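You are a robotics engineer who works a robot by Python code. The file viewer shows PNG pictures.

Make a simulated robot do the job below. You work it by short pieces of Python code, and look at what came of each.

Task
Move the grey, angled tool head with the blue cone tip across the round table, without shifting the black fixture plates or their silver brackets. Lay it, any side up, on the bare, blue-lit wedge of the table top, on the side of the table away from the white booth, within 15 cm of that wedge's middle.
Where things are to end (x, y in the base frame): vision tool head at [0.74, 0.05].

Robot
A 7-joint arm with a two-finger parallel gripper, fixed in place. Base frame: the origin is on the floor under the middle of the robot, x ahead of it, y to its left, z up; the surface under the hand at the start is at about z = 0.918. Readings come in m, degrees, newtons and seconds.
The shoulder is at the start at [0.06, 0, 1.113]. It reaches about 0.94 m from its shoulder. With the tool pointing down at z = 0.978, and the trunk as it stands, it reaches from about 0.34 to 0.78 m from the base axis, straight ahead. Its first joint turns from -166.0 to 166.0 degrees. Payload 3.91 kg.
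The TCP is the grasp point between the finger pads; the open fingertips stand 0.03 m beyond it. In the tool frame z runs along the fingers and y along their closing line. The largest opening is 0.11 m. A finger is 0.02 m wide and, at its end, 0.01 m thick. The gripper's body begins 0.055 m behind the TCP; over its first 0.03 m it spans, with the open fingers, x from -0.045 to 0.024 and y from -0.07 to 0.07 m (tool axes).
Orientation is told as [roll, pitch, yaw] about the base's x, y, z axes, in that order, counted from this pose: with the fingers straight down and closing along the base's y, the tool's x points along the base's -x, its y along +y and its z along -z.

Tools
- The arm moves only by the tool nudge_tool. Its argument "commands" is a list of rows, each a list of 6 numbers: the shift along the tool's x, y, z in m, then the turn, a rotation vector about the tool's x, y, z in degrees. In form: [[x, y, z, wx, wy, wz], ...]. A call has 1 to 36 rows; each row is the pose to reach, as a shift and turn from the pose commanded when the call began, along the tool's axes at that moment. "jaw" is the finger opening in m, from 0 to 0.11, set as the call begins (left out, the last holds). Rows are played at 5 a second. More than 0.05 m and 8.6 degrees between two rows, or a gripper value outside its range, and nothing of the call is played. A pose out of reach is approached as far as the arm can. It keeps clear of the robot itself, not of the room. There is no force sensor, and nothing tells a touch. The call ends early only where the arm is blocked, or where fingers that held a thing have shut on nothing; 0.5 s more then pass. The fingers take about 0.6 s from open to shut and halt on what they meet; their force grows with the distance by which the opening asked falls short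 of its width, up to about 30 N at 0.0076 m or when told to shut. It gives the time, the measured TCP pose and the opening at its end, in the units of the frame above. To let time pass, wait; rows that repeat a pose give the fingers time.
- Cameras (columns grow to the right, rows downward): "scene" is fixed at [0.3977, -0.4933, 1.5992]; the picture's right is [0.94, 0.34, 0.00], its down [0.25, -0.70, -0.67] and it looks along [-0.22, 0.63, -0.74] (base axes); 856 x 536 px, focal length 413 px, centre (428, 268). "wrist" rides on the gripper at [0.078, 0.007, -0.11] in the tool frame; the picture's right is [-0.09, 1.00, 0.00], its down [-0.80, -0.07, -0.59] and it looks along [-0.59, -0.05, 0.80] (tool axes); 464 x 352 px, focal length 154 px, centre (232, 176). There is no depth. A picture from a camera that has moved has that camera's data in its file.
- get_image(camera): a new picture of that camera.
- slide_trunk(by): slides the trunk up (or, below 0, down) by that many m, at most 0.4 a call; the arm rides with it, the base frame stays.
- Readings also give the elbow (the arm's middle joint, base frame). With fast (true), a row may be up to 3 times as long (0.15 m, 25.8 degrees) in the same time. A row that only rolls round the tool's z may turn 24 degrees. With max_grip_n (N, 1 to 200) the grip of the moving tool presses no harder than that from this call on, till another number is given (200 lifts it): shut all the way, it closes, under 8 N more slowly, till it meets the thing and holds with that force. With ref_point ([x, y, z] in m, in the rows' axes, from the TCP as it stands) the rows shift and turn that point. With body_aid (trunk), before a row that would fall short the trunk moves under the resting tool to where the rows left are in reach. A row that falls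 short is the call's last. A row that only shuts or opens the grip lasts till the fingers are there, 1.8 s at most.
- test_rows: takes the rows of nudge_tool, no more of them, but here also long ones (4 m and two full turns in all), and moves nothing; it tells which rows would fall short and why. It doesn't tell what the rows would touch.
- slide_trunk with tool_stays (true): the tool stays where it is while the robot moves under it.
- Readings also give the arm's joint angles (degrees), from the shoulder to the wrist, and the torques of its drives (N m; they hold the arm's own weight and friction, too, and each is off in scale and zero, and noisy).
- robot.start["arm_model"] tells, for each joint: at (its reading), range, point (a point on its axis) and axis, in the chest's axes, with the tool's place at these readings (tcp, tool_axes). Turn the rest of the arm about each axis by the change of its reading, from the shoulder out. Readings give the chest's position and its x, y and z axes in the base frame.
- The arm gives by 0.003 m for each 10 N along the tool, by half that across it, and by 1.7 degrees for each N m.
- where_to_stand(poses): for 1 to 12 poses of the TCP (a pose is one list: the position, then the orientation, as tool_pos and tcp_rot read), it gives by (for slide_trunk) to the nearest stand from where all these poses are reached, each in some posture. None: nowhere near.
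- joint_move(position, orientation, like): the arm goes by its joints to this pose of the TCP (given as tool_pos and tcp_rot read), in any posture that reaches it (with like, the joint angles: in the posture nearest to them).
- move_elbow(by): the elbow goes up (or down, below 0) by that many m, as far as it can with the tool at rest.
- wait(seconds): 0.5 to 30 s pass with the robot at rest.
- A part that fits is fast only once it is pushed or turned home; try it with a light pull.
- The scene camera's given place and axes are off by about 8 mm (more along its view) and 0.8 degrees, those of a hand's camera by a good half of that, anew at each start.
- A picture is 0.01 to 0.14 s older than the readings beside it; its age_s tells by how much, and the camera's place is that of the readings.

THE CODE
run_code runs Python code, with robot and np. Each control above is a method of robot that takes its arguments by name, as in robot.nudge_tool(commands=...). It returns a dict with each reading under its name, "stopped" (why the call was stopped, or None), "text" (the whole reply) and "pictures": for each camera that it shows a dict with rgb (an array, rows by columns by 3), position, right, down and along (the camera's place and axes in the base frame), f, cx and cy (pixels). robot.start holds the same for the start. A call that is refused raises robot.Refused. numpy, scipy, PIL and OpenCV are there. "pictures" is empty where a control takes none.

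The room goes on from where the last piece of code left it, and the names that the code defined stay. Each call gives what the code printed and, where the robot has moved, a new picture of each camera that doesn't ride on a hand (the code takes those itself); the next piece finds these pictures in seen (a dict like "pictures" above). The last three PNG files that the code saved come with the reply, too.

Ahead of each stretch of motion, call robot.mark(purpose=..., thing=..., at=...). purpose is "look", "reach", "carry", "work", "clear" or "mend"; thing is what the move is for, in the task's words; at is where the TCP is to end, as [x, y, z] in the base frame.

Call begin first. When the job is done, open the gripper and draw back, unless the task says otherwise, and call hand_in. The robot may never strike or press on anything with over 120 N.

Request:
begin()

```text
The code runs in /workdir/runs/start0.
t: 0.0
tool_pos: [0.2552, 0.4147, 1.1532]
tcp_rot: [0.0, 0.1, 0.0]
finger_gap: 0.11
joint angles: [-58.3, 13.6, 7.7, 101.9, -2.0, 64.6, 66.6]
joint torques: [-0.19, -12.67, -0.86, -8.08, 0.0, 0.11, -0.09]
elbow: [0.1219, 0.111, 1.4706]
trunk travel left (down, up): [-0.558, 0.052]
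chest position: [0.0005, -0.0005, 1.1125]
chest axes: [[1.0, 0.0, 0.0], [0.0, 1.0, -0.0002], [0.0, 0.0002, 1.0]]
at 0 s; pictures: scene
```

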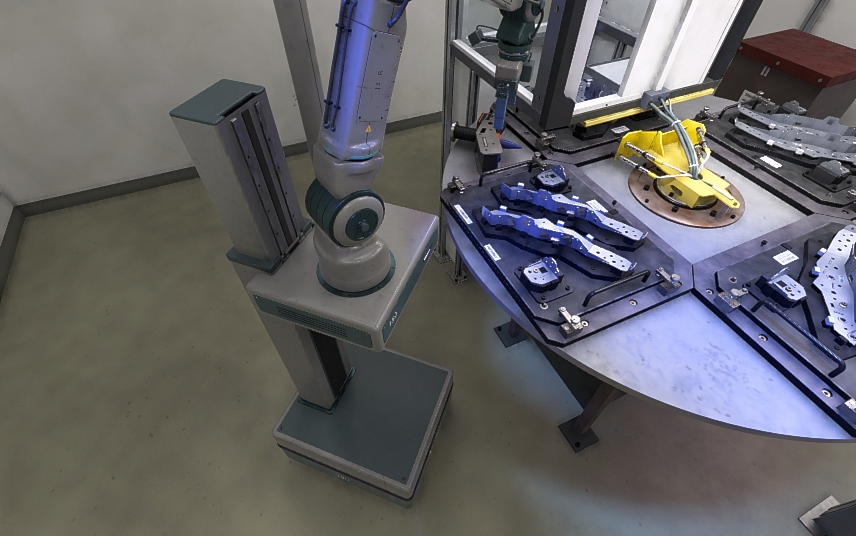

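```python
from PIL import Image
import json
print({k:v for k,v in robot.start.items() if k not in('pictures','text')})
s=robot.get_image(camera='scene'); w=robot.get_image(camera='wrist')
S=s['pictures']['scene']; W=w['pictures']['wrist']
for P in (S,W): print({k:v for k,v in P.items() if k!='rgb'})
Image.fromarray(S['rgb']).crop((420,40,620,220)).resize((1200,1080),Image.BICUBIC).save('s_crop.png')
Image.fromarray(W['rgb']).resize((1392,1056),Image.BICUBIC).save('w.png')
Image.fromarray(S['rgb']).resize((1712,1072),Image.BICUBIC).save('s.png')
```

```text
{'stopped': None, 't': 0.0, 'tool_pos': [0.2552, 0.4147, 1.1532], 'tcp_rot': [0.0, 0.1, 0.0], 'finger_gap': 0.11, 'joint angles': [-58.3, 13.6, 7.7, 101.9, -2.0, 64.6, 66.6], 'joint torques': [-0.19, -12.67, -0.86, -8.08, 0.0, 0.11, -0.09], 'elbow': [0.1219, 0.111, 1.4706], 'trunk travel left (down, up)': [-0.558, 0.052], 'chest position': [0.0005, -0.0005, 1.1125], 'chest axes': [[1.0, 0.0, 0.0], [0.0, 1.0, -0.0002], [0.0, 0.0002, 1.0]], 'arm_model': {'at': [-58.27, 13.59, 7.71, 101.9, -2.0, 64.64, 66.63], 'range': [[-164.0, 164.0], [-84.0, 118.0], [-147.0, 147.0], [2.0, 147.0], [-164.0, 164.0], [-115.0, 115.0], [-172.0, 172.0]], 'point': [[0.06, -0.0002, -0.1599], [0.06, -0.0002, 0.0001], [0.0741, 0.0225, 0.1109], [0.1218, 0.1093, 0.3606], [0.1696, 0.2165, 0.3468], [0.2549, 0.4139, 0.245], [0.2549, 0.414, 0.175]], 'axis': [[0.0, 0.0002, -1.0], [-0.8506, 0.5259, 0.0001], [0.1235, 0.1996, 0.9721], [-0.9114, 0.4102, 0.0316], [0.3585, 0.8296, -0.4281], [-0.9179, 0.3967, 0.0], [0.0001, 0.0002, -1.0]], 'slides': [False, False, False, False, False, False, False], 'tcp': [0.2549, 0.414, 0.04], 'tool_axes': [[-1.0, 0.0, -0.0001], [0.0, 1.0, 0.0002], [0.0001, 0.0002, -1.0]]}}
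{'position': array([ 0.3977, -0.4933,  1.5992]), 'right': array([0.9422, 0.3351, 0.    ]), 'down': array([ 0.2486, -0.6991, -0.6704]), 'along': array([-0.2246,  0.6316, -0.742 ]), 'f': 412.6, 'cx': 428.0, 'cy': 268.0, 'age_s': 0.107}
{'position': array([0.1768, 0.4216, 1.2621]), 'right': array([ 8.740e-02,  9.962e-01, -2.000e-04]), 'down': array([ 0.8013, -0.0703,  0.5941]), 'along': array([ 0.5917, -0.052 , -0.8045]), 'f': 153.9, 'cx': 232.0, 'cy': 176.0, 'age_s': 0.104}
at 0 s; pictures: s_crop.png, w.png, s.png
```

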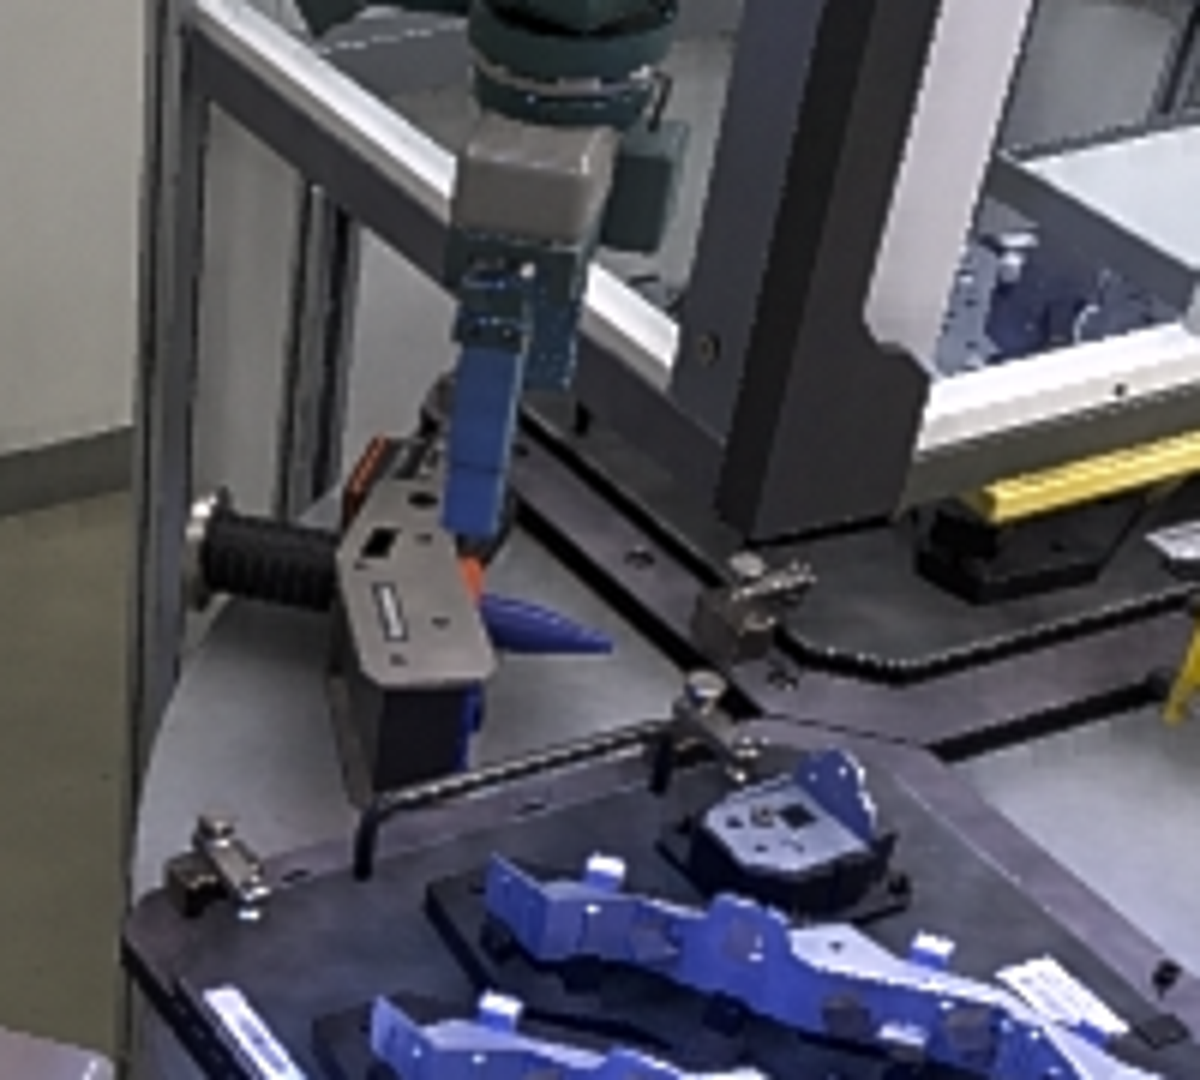

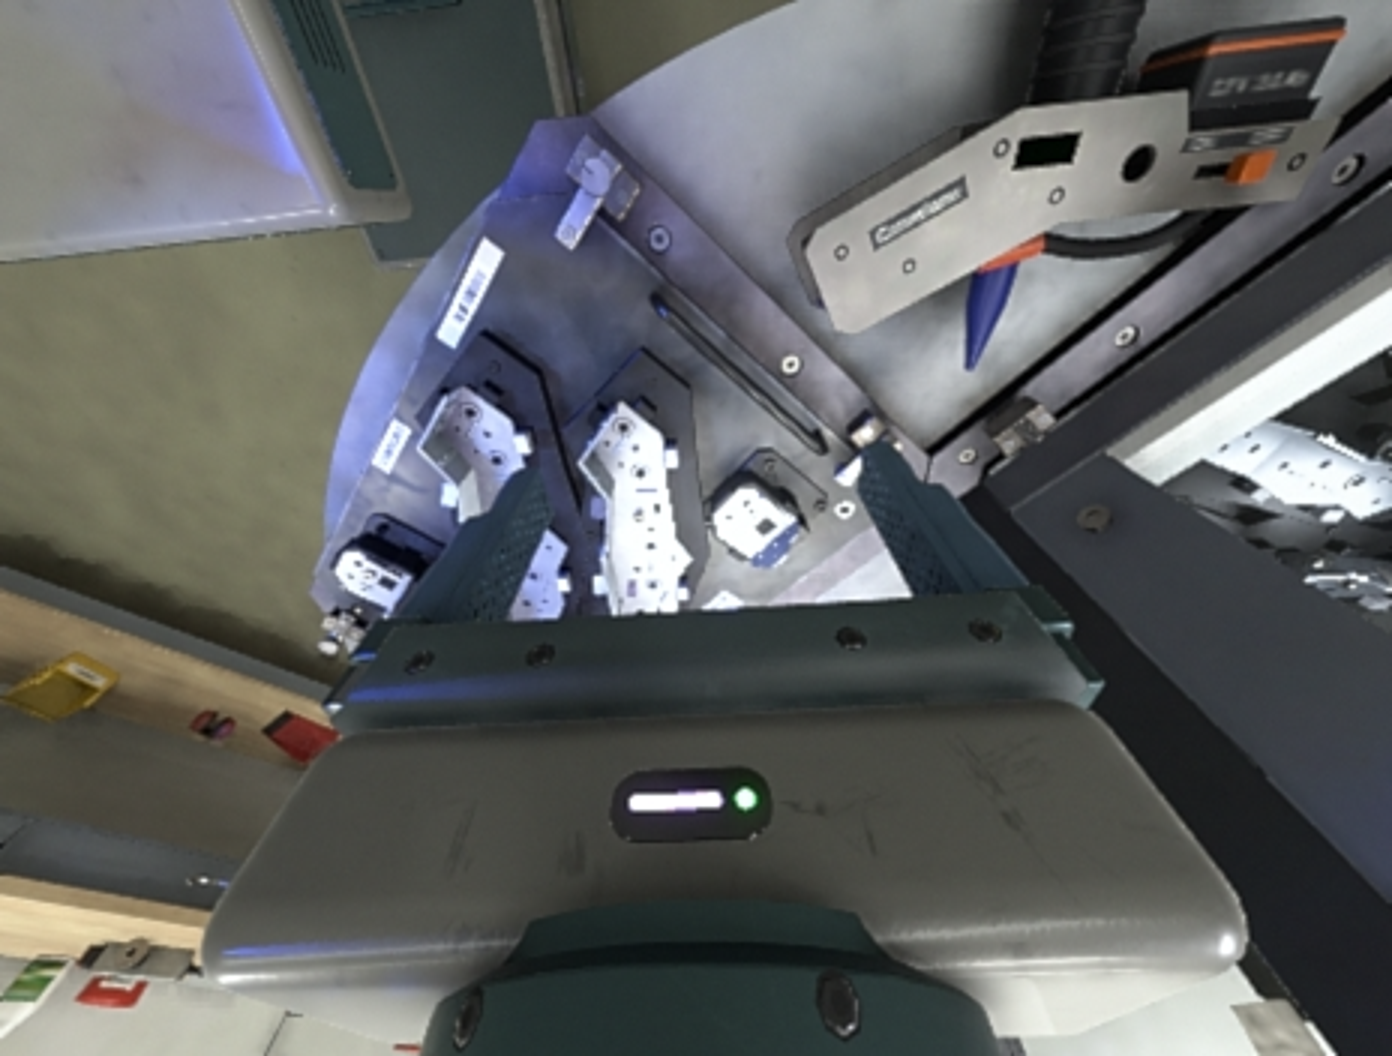

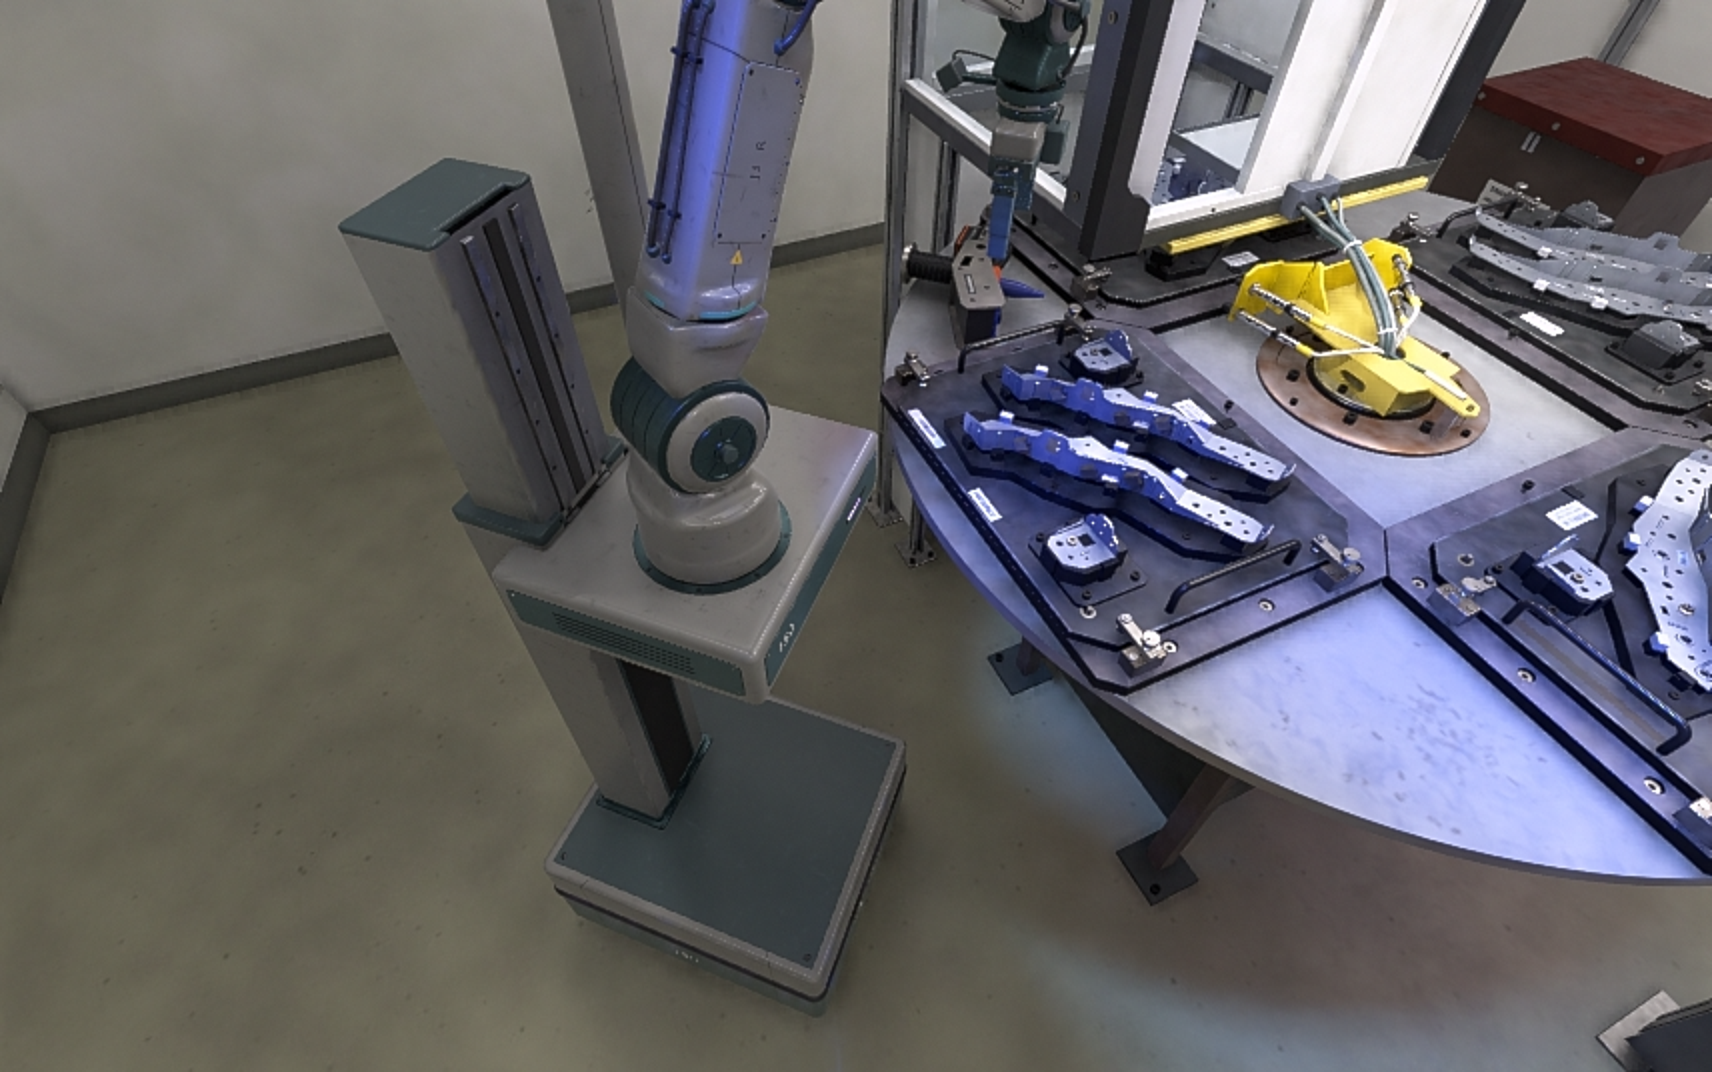

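```python
def ray(P,u,v):
    d=P['along']+P['right']*(u-P['cx'])/P['f']+P['down']*(v-P['cy'])/P['f']
    return np.array(P['position']),d/np.linalg.norm(d)
def tri(*obs):
    A=np.zeros((3,3));b=np.zeros(3);R=[]
    for P,u,v in obs:
        o,d=ray(P,u,v);M=np.eye(3)-np.outer(d,d);A+=M;b+=M@o;R.append((o,M))
    x=np.linalg.solve(A,b)
    return x.round(4),[round(float(np.linalg.norm(M@(x-o))),4) for o,M in R]
def onz(P,u,v,z):
    o,d=ray(P,u,v);return (o+d*(z-o[2])/d[2]).round(4)
def proj(P,x):
    r=np.array(x)-P['position'];z=r@P['along']
    return np.array([P['cx']+P['f']*(r@P['right'])/z,P['cy']+P['f']*(r@P['down'])/z])
sc=lambda u,v:(S,420+u/6,40+v/6)
wr=lambda u,v:(W,u/3,v/3)
F={'screw1':((398,659),(841,252)),'screw2':((441,622),(908,266)),'screw3':((424,539),(1056,196)),'screw4':((360,565),(1001,148)),'win':((379,542),(1047,152)),'circ':((422,498),(1138,162)),'tip':((612,646),(970,368)),'label':((390,611),(918,214)),
'platescrew1':((296,876),(658,238)),'platescrew2':((530,806),(790,364)),'ps3':((783,679),(966,456)),'ps4':((640,557),(1126,335)),'knob':((213,826),(594,175)),'boothscrew':((706,347),(1093,518))}
for k,(a,b) in F.items(): print(k,tri(sc(*a),wr(*b)))
Image.fromarray(W['rgb']).crop((240,0,464,160)).resize((1344,960),Image.LANCZOS).save('w.png')
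Image.fromarray(S['rgb']).crop((440,95,540,185)).resize((1200,1080),Image.LANCZOS).save('s_crop.png')
```

```text
screw1 (array([0.2128, 0.4961, 0.9796]), [0.0019, 0.0019])
screw2 (array([0.2233, 0.5331, 0.9791]), [0.0027, 0.0027])
screw3 (array([0.1985, 0.6   , 0.9807]), [0.0028, 0.0028])
screw4 (array([0.1764, 0.5663, 0.9815]), [0.0019, 0.0019])
win (array([0.1799, 0.5879, 0.9825]), [0.002, 0.002])
circ (array([0.1887, 0.6325, 0.9834]), [0.0033, 0.0033])
tip (array([0.2962, 0.603 , 0.9401]), [0.0029, 0.0029])
label (array([0.1995, 0.533 , 0.9804]), [0.0021, 0.0021])
platescrew1 (array([0.1995, 0.3959, 0.9261]), [0.0004, 0.0004])
platescrew2 (array([0.2853, 0.4801, 0.9273]), [0.0015, 0.0015])
ps3 (array([0.3778, 0.6304, 0.9214]), [0.0042, 0.0042])
ps4 (array([0.2901, 0.7169, 0.9234]), [0.0049, 0.0049])
knob (array([0.1669, 0.3696, 0.9628]), [0.0004, 0.0004])
boothscrew (array([0.3133, 0.5903, 1.0956]), [0.0038, 0.0038])
at 0 s; pictures: w.png, s_crop.png
```

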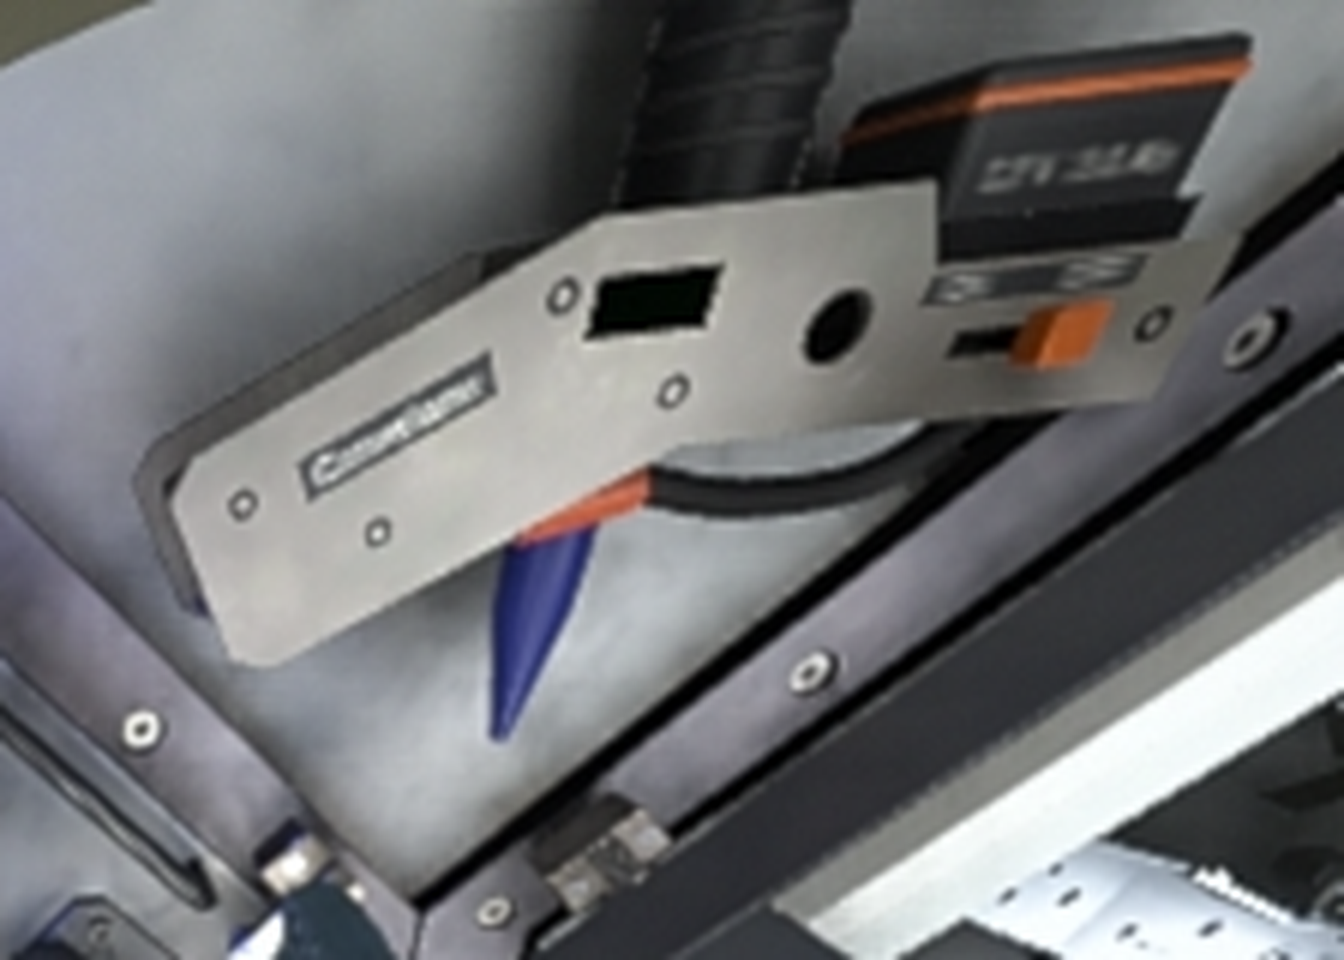

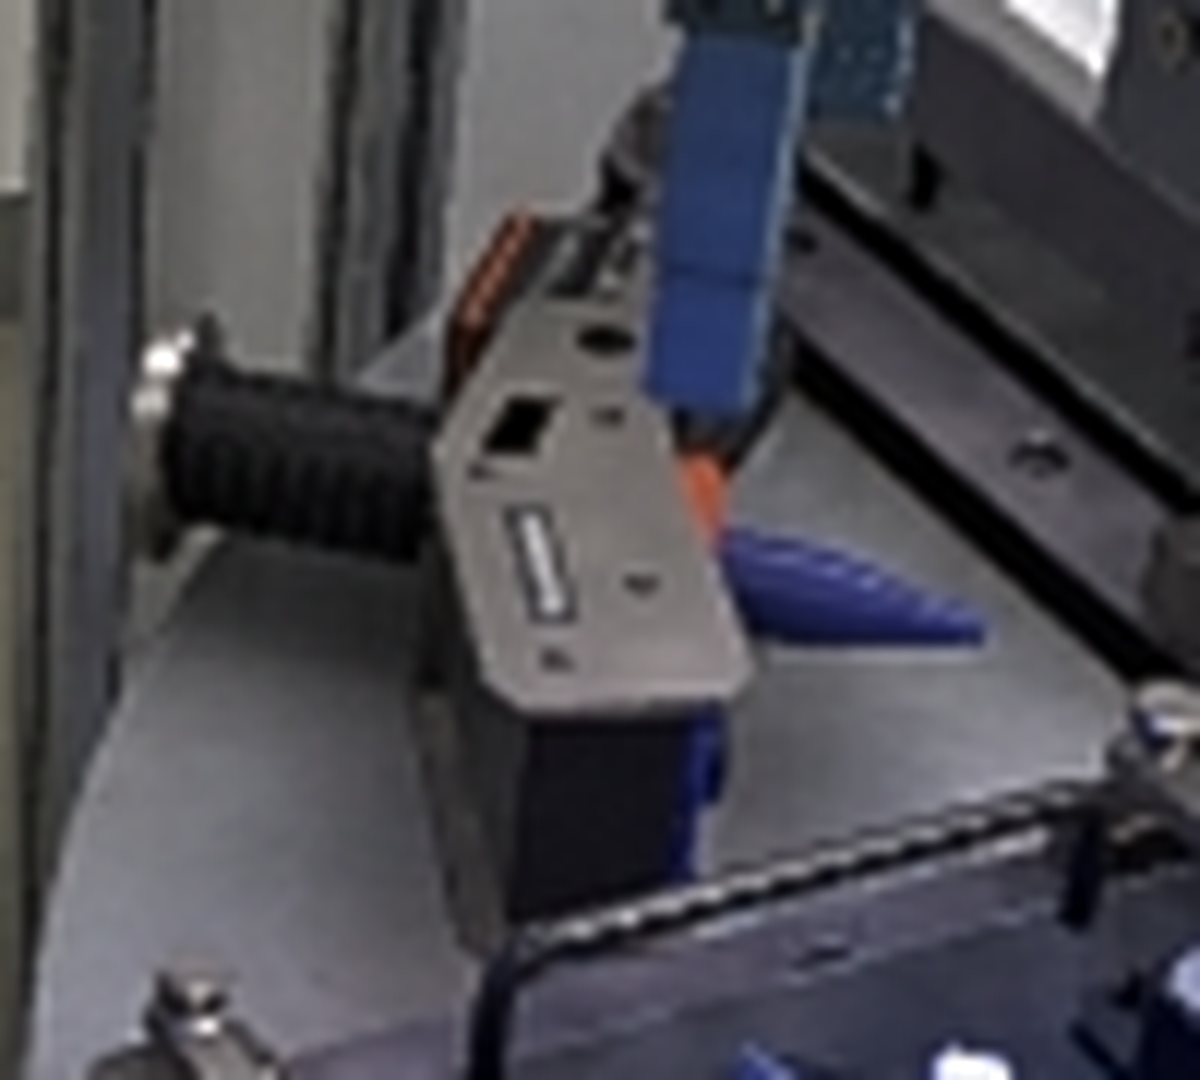

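```python
import cv2
def ortho(P,z,x0,x1,y0,y1,res,grid=0.05):
    # image: x to the right, y up
    xs=np.arange(x0,x1,res);ys=np.arange(y1,y0,-res)
    X,Y=np.meshgrid(xs,ys);R=np.stack([X,Y,np.full_like(X,z)],-1)-P['position']
    zz=R@P['along'];u=P['cx']+P['f']*(R@P['right'])/zz-0.5;v=P['cy']+P['f']*(R@P['down'])/zz-0.5
    im=cv2.remap(np.ascontiguousarray(P['rgb']),u.astype('f4'),v.astype('f4'),cv2.INTER_CUBIC)
    im=(255*(im/255.)**0.75).astype('u1')
    for g in np.arange(np.ceil(x0/grid)*grid,x1,grid):
        c=int(round((g-x0)/res));cv2.line(im,(c,0),(c,im.shape[0]),(0,255,0),1);cv2.putText(im,'%.2f'%g,(c+2,14),0,0.45,(255,255,0),1)
    for g in np.arange(np.ceil(y0/grid)*grid,y1,grid):
        r=int(round((y1-g)/res));cv2.line(im,(0,r),(im.shape[1],r),(0,255,0),1);cv2.putText(im,'%.2f'%g,(2,r-2),0,0.45,(255,255,0),1)
    return im
Image.fromarray(ortho(W,0.98,0.05,0.42,0.42,0.78,0.0004)).save('o1.png')
Image.fromarray(ortho(S,0.90,0.1,1.1,-0.25,0.8,0.001)).save('o2.png')
Image.fromarray(ortho(W,0.90,0.0,0.5,0.3,0.85,0.0006)).save('o3.png')
s2=lambda u,v:(S,440+u/12,95+v/12)
w2=lambda u,v:(W,240+u/6,v/6)
print('bottom corner',tri(s2(412,690),w2(482,250)))
print('bottom corner2',tri(s2(462,950),w2(150,445)))
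print('top corner',tri(s2(433,450),w2(600,214)))
```

```text
bottom corner (array([0.1633, 0.5749, 0.9142]), [0.0017, 0.0017])
bottom corner2 (array([0.2017, 0.4838, 0.9062]), [0.0011, 0.0011])
top corner (array([0.1631, 0.5702, 0.9821]), [0.0025, 0.0025])
at 0 s; pictures: o1.png, o2.png, o3.png
```

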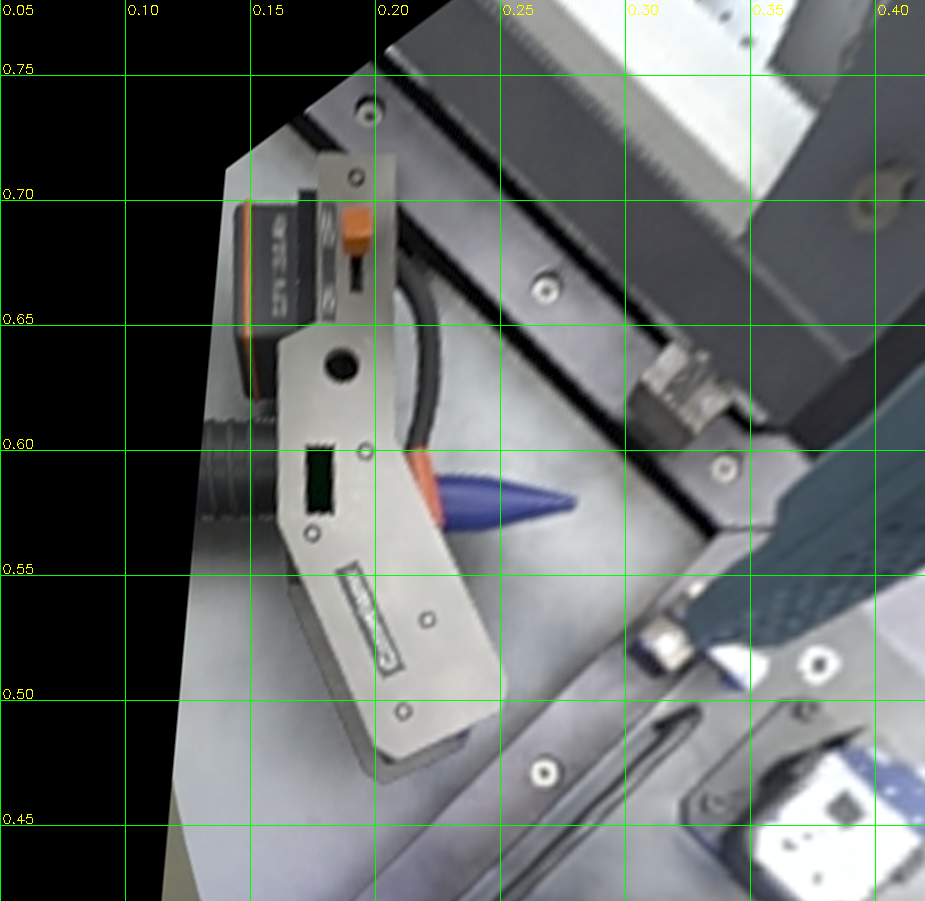

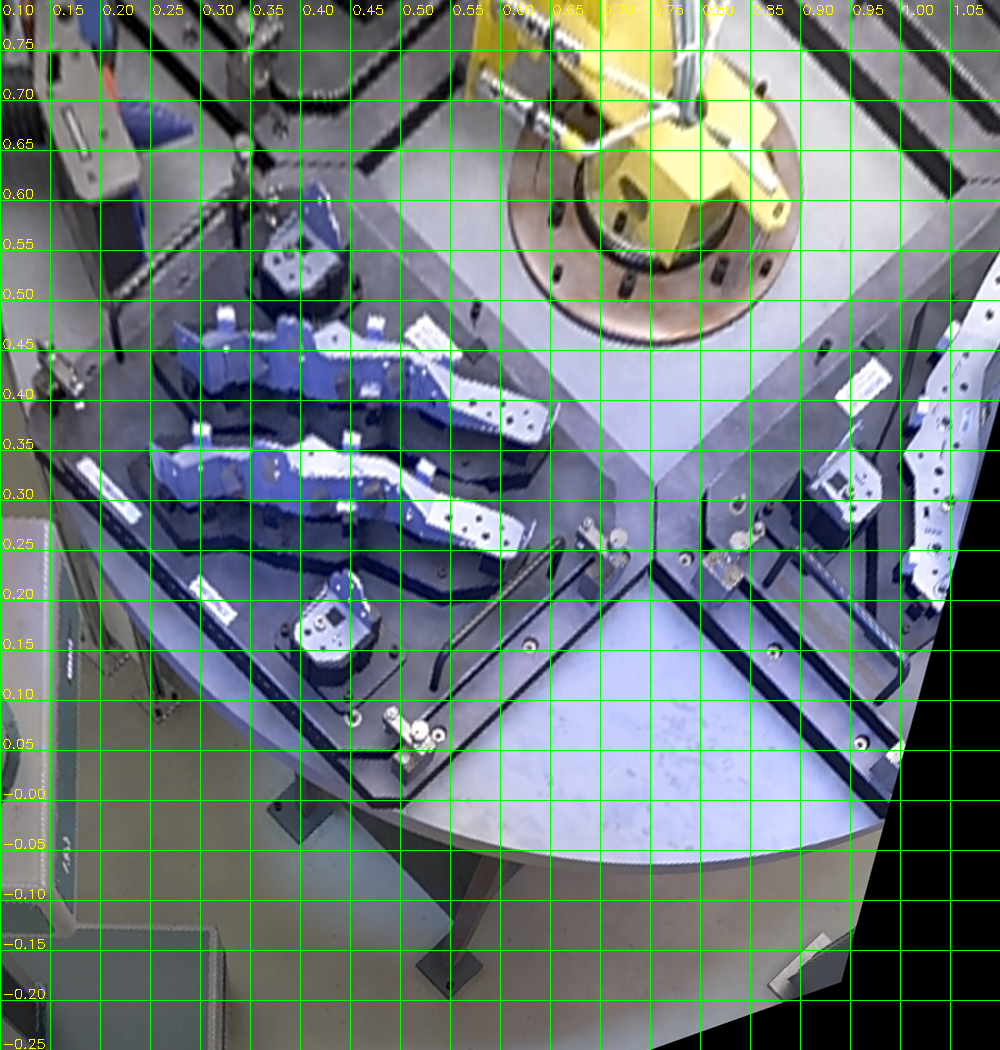

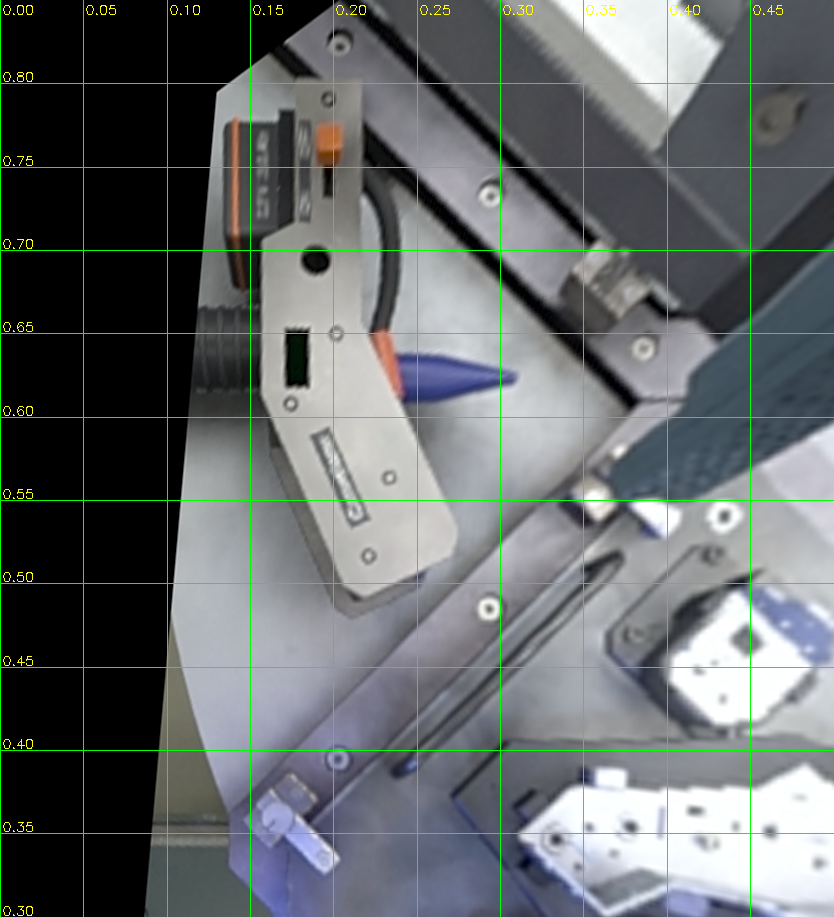

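```python
for k,(a,b) in {'face_bl':((668,400),(1112,455)),'face_br':((725,445),(1010,513)),'dark_bl':((716,512),(985,485))}.items(): print(k,tri(sc(*a),wr(*b)))
for z in (1.02,1.03,1.04):
    print(z,[onz(*sc(*p),z) for p in [(716,512),(755,541),(895,517),(205,95)]],[onz(*wr(*p),z) for p in [(985,485),(1392,180)]])
for z in (1.08,1.09):
    print(z,[onz(*sc(*p),z) for p in [(668,392),(190,25)]],[onz(*wr(*p),z) for p in [(1112,452),(1392,255)]])
g=lambda im:(255*(im/255.)**0.6).astype('u1')
Image.fromarray(g(S['rgb'])).crop((440,0,600,140)).resize((1280,1120),Image.LANCZOS).save('s_crop.png')
Image.fromarray(g(W['rgb'])).resize((1392,1056),Image.LANCZOS).save('w.png')
for z in (1.123,1.153,1.208,1.238,1.263,1.29,1.32,1.36): print(z,[((proj(S,[0.2552+dx,0.4147+dy,z])-[440,0])*8).round() for dx,dy in((0,0),(0,-0.07),(0.045,0))])
```

```text
face_bl (array([0.3006, 0.616 , 1.0597]), [0.0013, 0.0013])
face_br (array([0.3314, 0.5765, 1.0619]), [0.0025, 0.0025])
dark_bl (array([0.3337, 0.5798, 1.0294]), [0.002, 0.002])
1.02 [array([0.3338, 0.6008, 1.02  ]), array([0.3546, 0.581 , 1.02  ]), array([0.4116, 0.6237, 1.02  ]), array([-0.029 ,  0.9827,  1.02  ])] [array([0.3378, 0.5844, 1.02  ]), array([0.1999, 0.712 , 1.02  ])]
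1.03 [array([0.3349, 0.5819, 1.03  ]), array([0.3553, 0.5624, 1.03  ]), array([0.4114, 0.6045, 1.03  ]), array([-0.0217,  0.9572,  1.03  ])] [array([0.3311, 0.5776, 1.03  ]), array([0.1989, 0.7   , 1.03  ])]
1.04 [array([0.336, 0.563, 1.04 ]), array([0.3561, 0.5439, 1.04  ]), array([0.4112, 0.5852, 1.04  ]), array([-0.0143,  0.9317,  1.04  ])] [array([0.3245, 0.5709, 1.04  ]), array([0.198 , 0.6881, 1.04  ])]
1.08 [array([0.3035, 0.584 , 1.08  ]), array([-0.0215,  0.9204,  1.08  ])] [array([0.2855, 0.5946, 1.08  ]), array([0.2161, 0.6565, 1.08  ])]
1.09 [array([0.3053, 0.5632, 1.09  ]), array([-0.0134,  0.8932,  1.09  ])] [array([0.2795, 0.5851, 1.09  ]), array([0.214 , 0.6436, 1.09  ])]
1.123 [array([489., 936.]), array([ 433., 1054.]), array([643., 962.])]
1.153 [array([503., 836.]), array([446., 952.]), array([661., 862.])]
1.208 [array([530., 641.]), array([472., 752.]), array([696., 665.])]
1.238 [array([546., 526.]), array([487., 635.]), array([716., 550.])]
1.263 [array([560., 427.]), array([501., 532.]), array([734., 450.])]
1.29 [array([576., 314.]), array([516., 416.]), array([754., 336.])]
1.32 [array([595., 182.]), array([533., 279.]), array([778., 203.])]
1.36 [array([621.,  -5.]), array([559.,  85.]), array([811.,  14.])]
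at 0 s; pictures: s_crop.png, w.png
```

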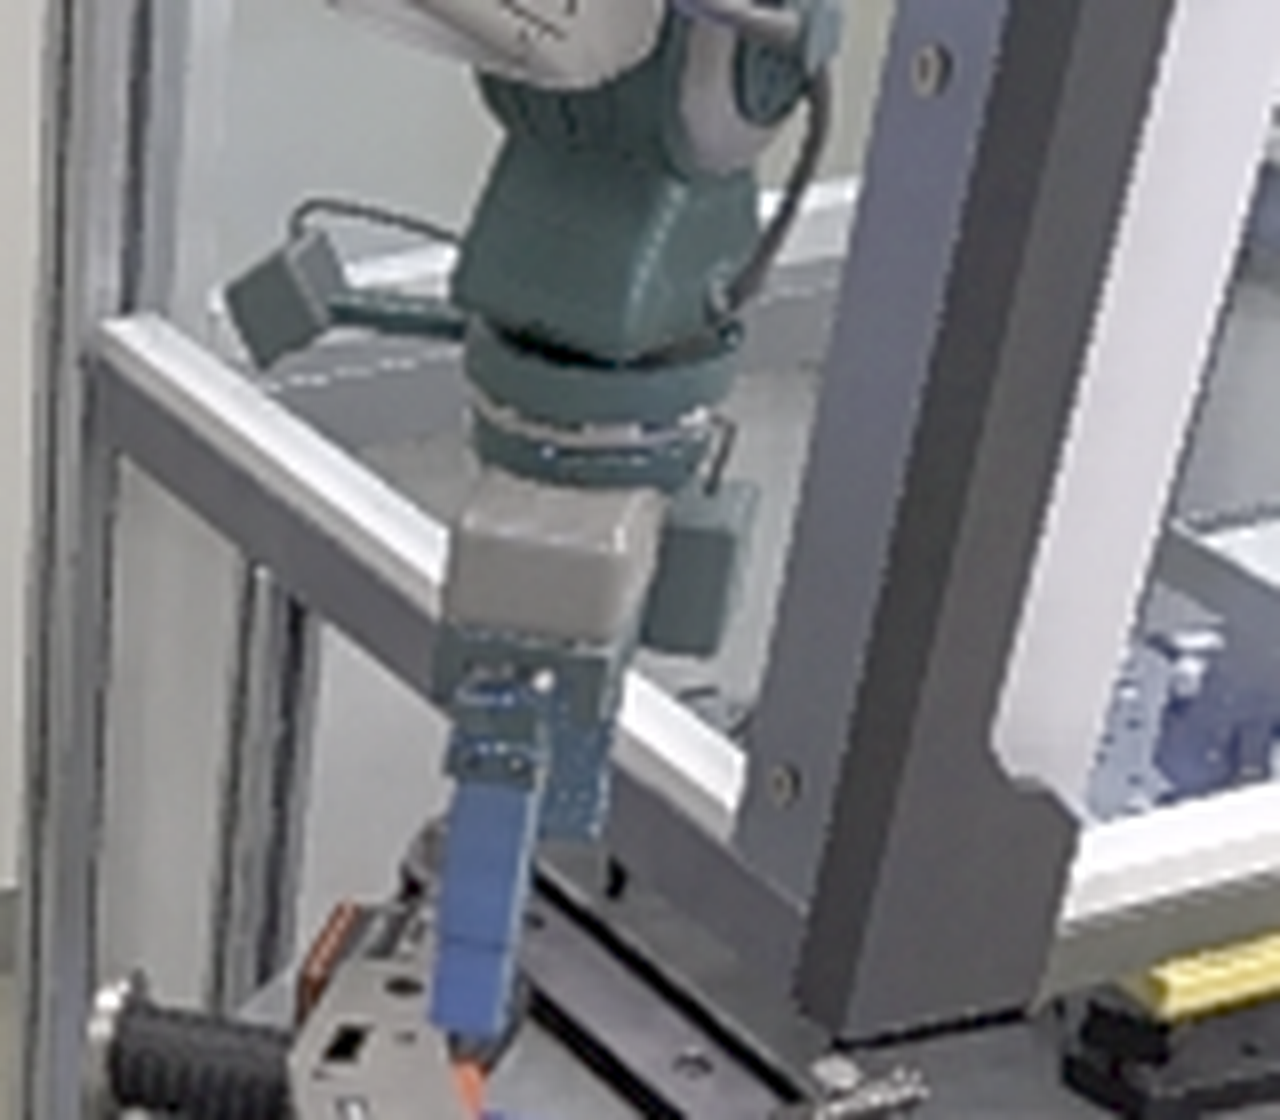

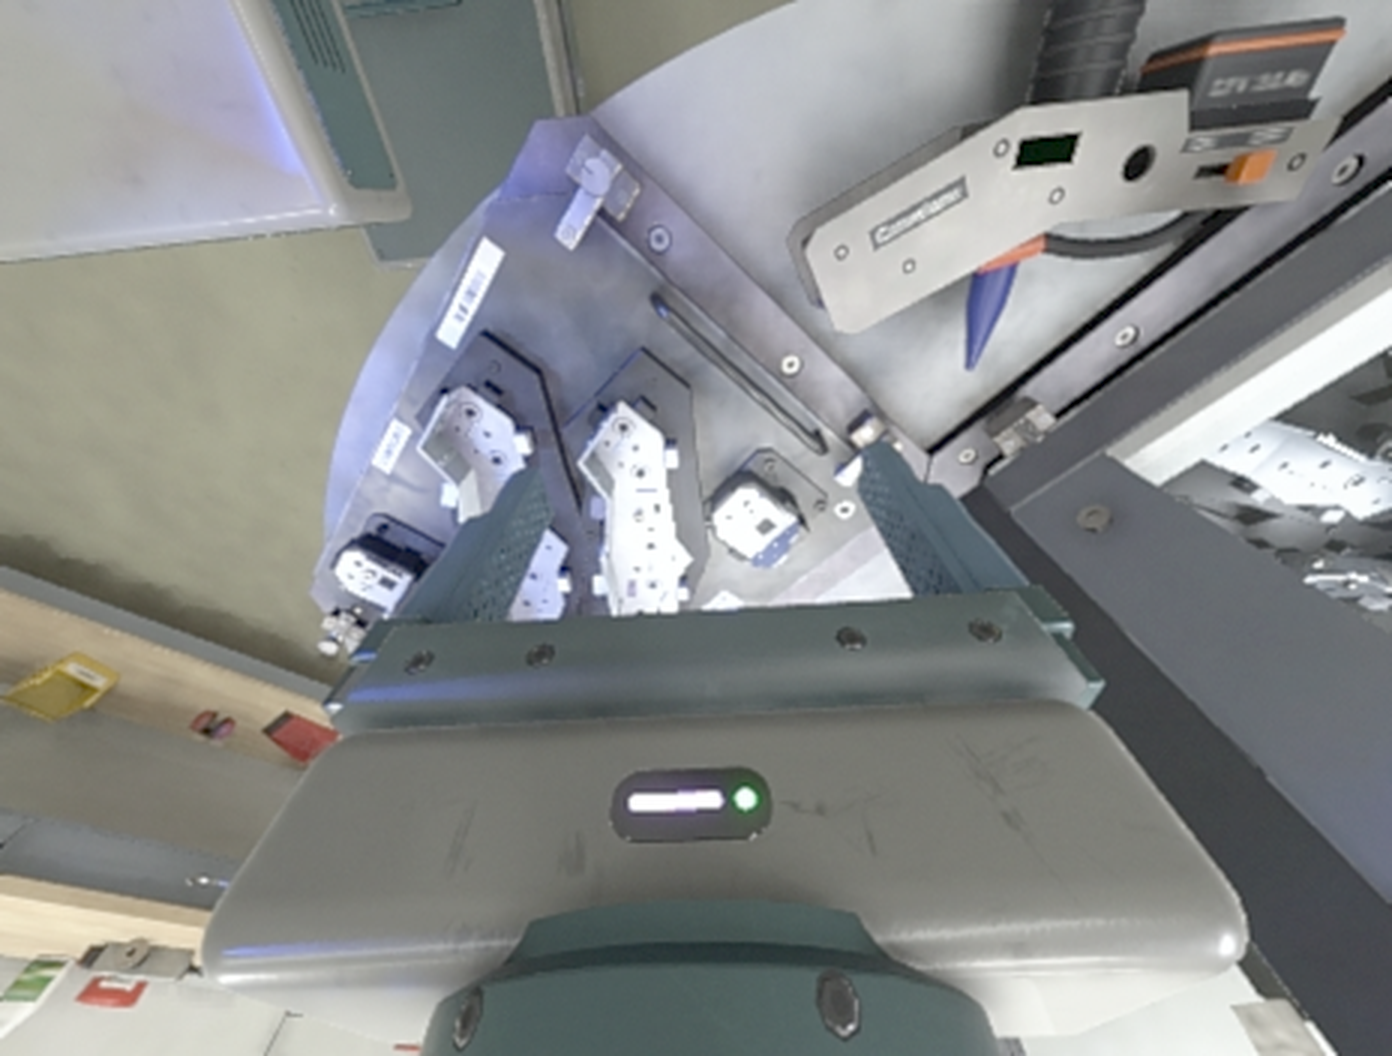

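```python
from scipy.spatial.transform import Rotation as Rot
R0=np.diag([-1.,1,-1])
def Rof(rpy): return Rot.from_euler('xyz',rpy,degrees=True).as_matrix()@R0
cmd={'p':np.array([0.2552,0.4147,1.1532]),'R':Rof([0,0,0])}
def rows_of(poses):
    return [list(map(float,np.r_[cmd['R'].T@(np.array(p)-cmd['p']),Rot.from_matrix(cmd['R'].T@Rof(r)).as_rotvec(degrees=True)])) for p,r in poses]
def ease(n): 
    t=np.arange(1,n+1)/n; return 3*t**2-2*t**3
def line(p0,r0,p1,r1,n):
    p0,r0,p1,r1=map(lambda a:np.array(a,float),(p0,r0,p1,r1))
    return [(p0+(p1-p0)*s,r0+(r1-r0)*s) for s in ease(n)]
def go(poses,**kw):
    r=robot.nudge_tool(commands=rows_of(poses),**kw)
    cmd['p']=np.array(poses[-1][0],float);cmd['R']=Rof(poses[-1][1]);cmd['r']=np.array(poses[-1][1],float)
    print(r['text']);return r
pre=line(cmd['p'],[0,0,0],[0.202,0.551,1.045],[0,0,-64],12)
print(robot.test_rows(commands=rows_of(pre+[([0.202,0.551,0.94],[0,0,-64]),([0.19,0.54,1.12],[0,0,-64]),([0.3,0.3,1.12],[0,0,-64]),([0.74,0.05,1.1],[0,0,-64]),([0.74,0.05,0.94],[0,0,-64])]))['text'])
for p in ([0.70,0.035,0.94,0,0,-154],[0.785,0.065,0.94,0,0,26],[0.755,0.02,0.94,0,0,-64]):
    print(robot.where_to_stand(poses=[[0.202,0.551,0.94,0,0,-64],p])['text'])
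```

```text
every row is in reach
by: 0.0
by: None
by: 0.0
at 0 s; pictures: scene
```

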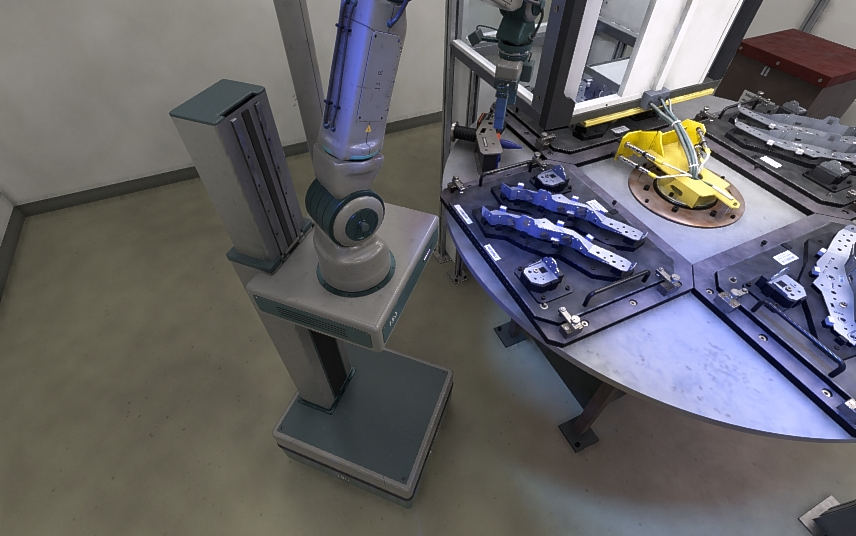

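```python
robot.mark(purpose='reach',thing='grey, angled tool head with the blue cone tip',at=[0.202,0.551,0.94])
r1=go(pre,jaw=0.076)
W1=robot.get_image(camera='wrist')['pictures']['wrist'];S1=robot.get_image(camera='scene')['pictures']['scene']
print({k:v for k,v in W1.items() if k!='rgb'})
Image.fromarray(g(W1['rgb'])).resize((1392,1056),Image.LANCZOS).save('w.png')
Image.fromarray(g(S1['rgb'])).crop((430,20,590,190)).resize((1120,1190),Image.LANCZOS).save('s_crop.png')
Image.fromarray(ortho(W1,0.98,0.05,0.42,0.42,0.78,0.0004)).save('o1.png')
```

```text
t: 2.9
tool_pos: [0.2016, 0.5497, 1.0446]
tcp_rot: [-0.2, -0.2, -64.0]
finger_gap: 0.076
joint angles: [-77.1, 35.4, -2.2, 86.2, 1.5, 58.7, 138.5]
joint torques: [-0.45, -19.26, -1.08, -7.21, -0.01, -0.01, -0.15]
elbow: [0.1168, 0.2441, 1.401]
joints allow a turn about the tool's z of: [60.0, -350.0]
trunk travel left (down, up): [-0.558, 0.052]
chest position: [0.0004, -0.0005, 1.1125]
chest axes: [[1.0, 0.0, 0.0001], [0.0, 1.0, -0.0002], [-0.0001, 0.0002, 1.0]]
{'position': array([0.1734, 0.6245, 1.1544]), 'right': array([ 0.9339,  0.3573, -0.0028]), 'down': array([ 0.2879, -0.7479,  0.5982]), 'along': array([ 0.2116, -0.5595, -0.8013]), 'f': 153.9, 'cx': 232.0, 'cy': 176.0, 'age_s': 0.098}
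at 3 s; pictures: scene, w.png, s_crop.png, o1.png
```

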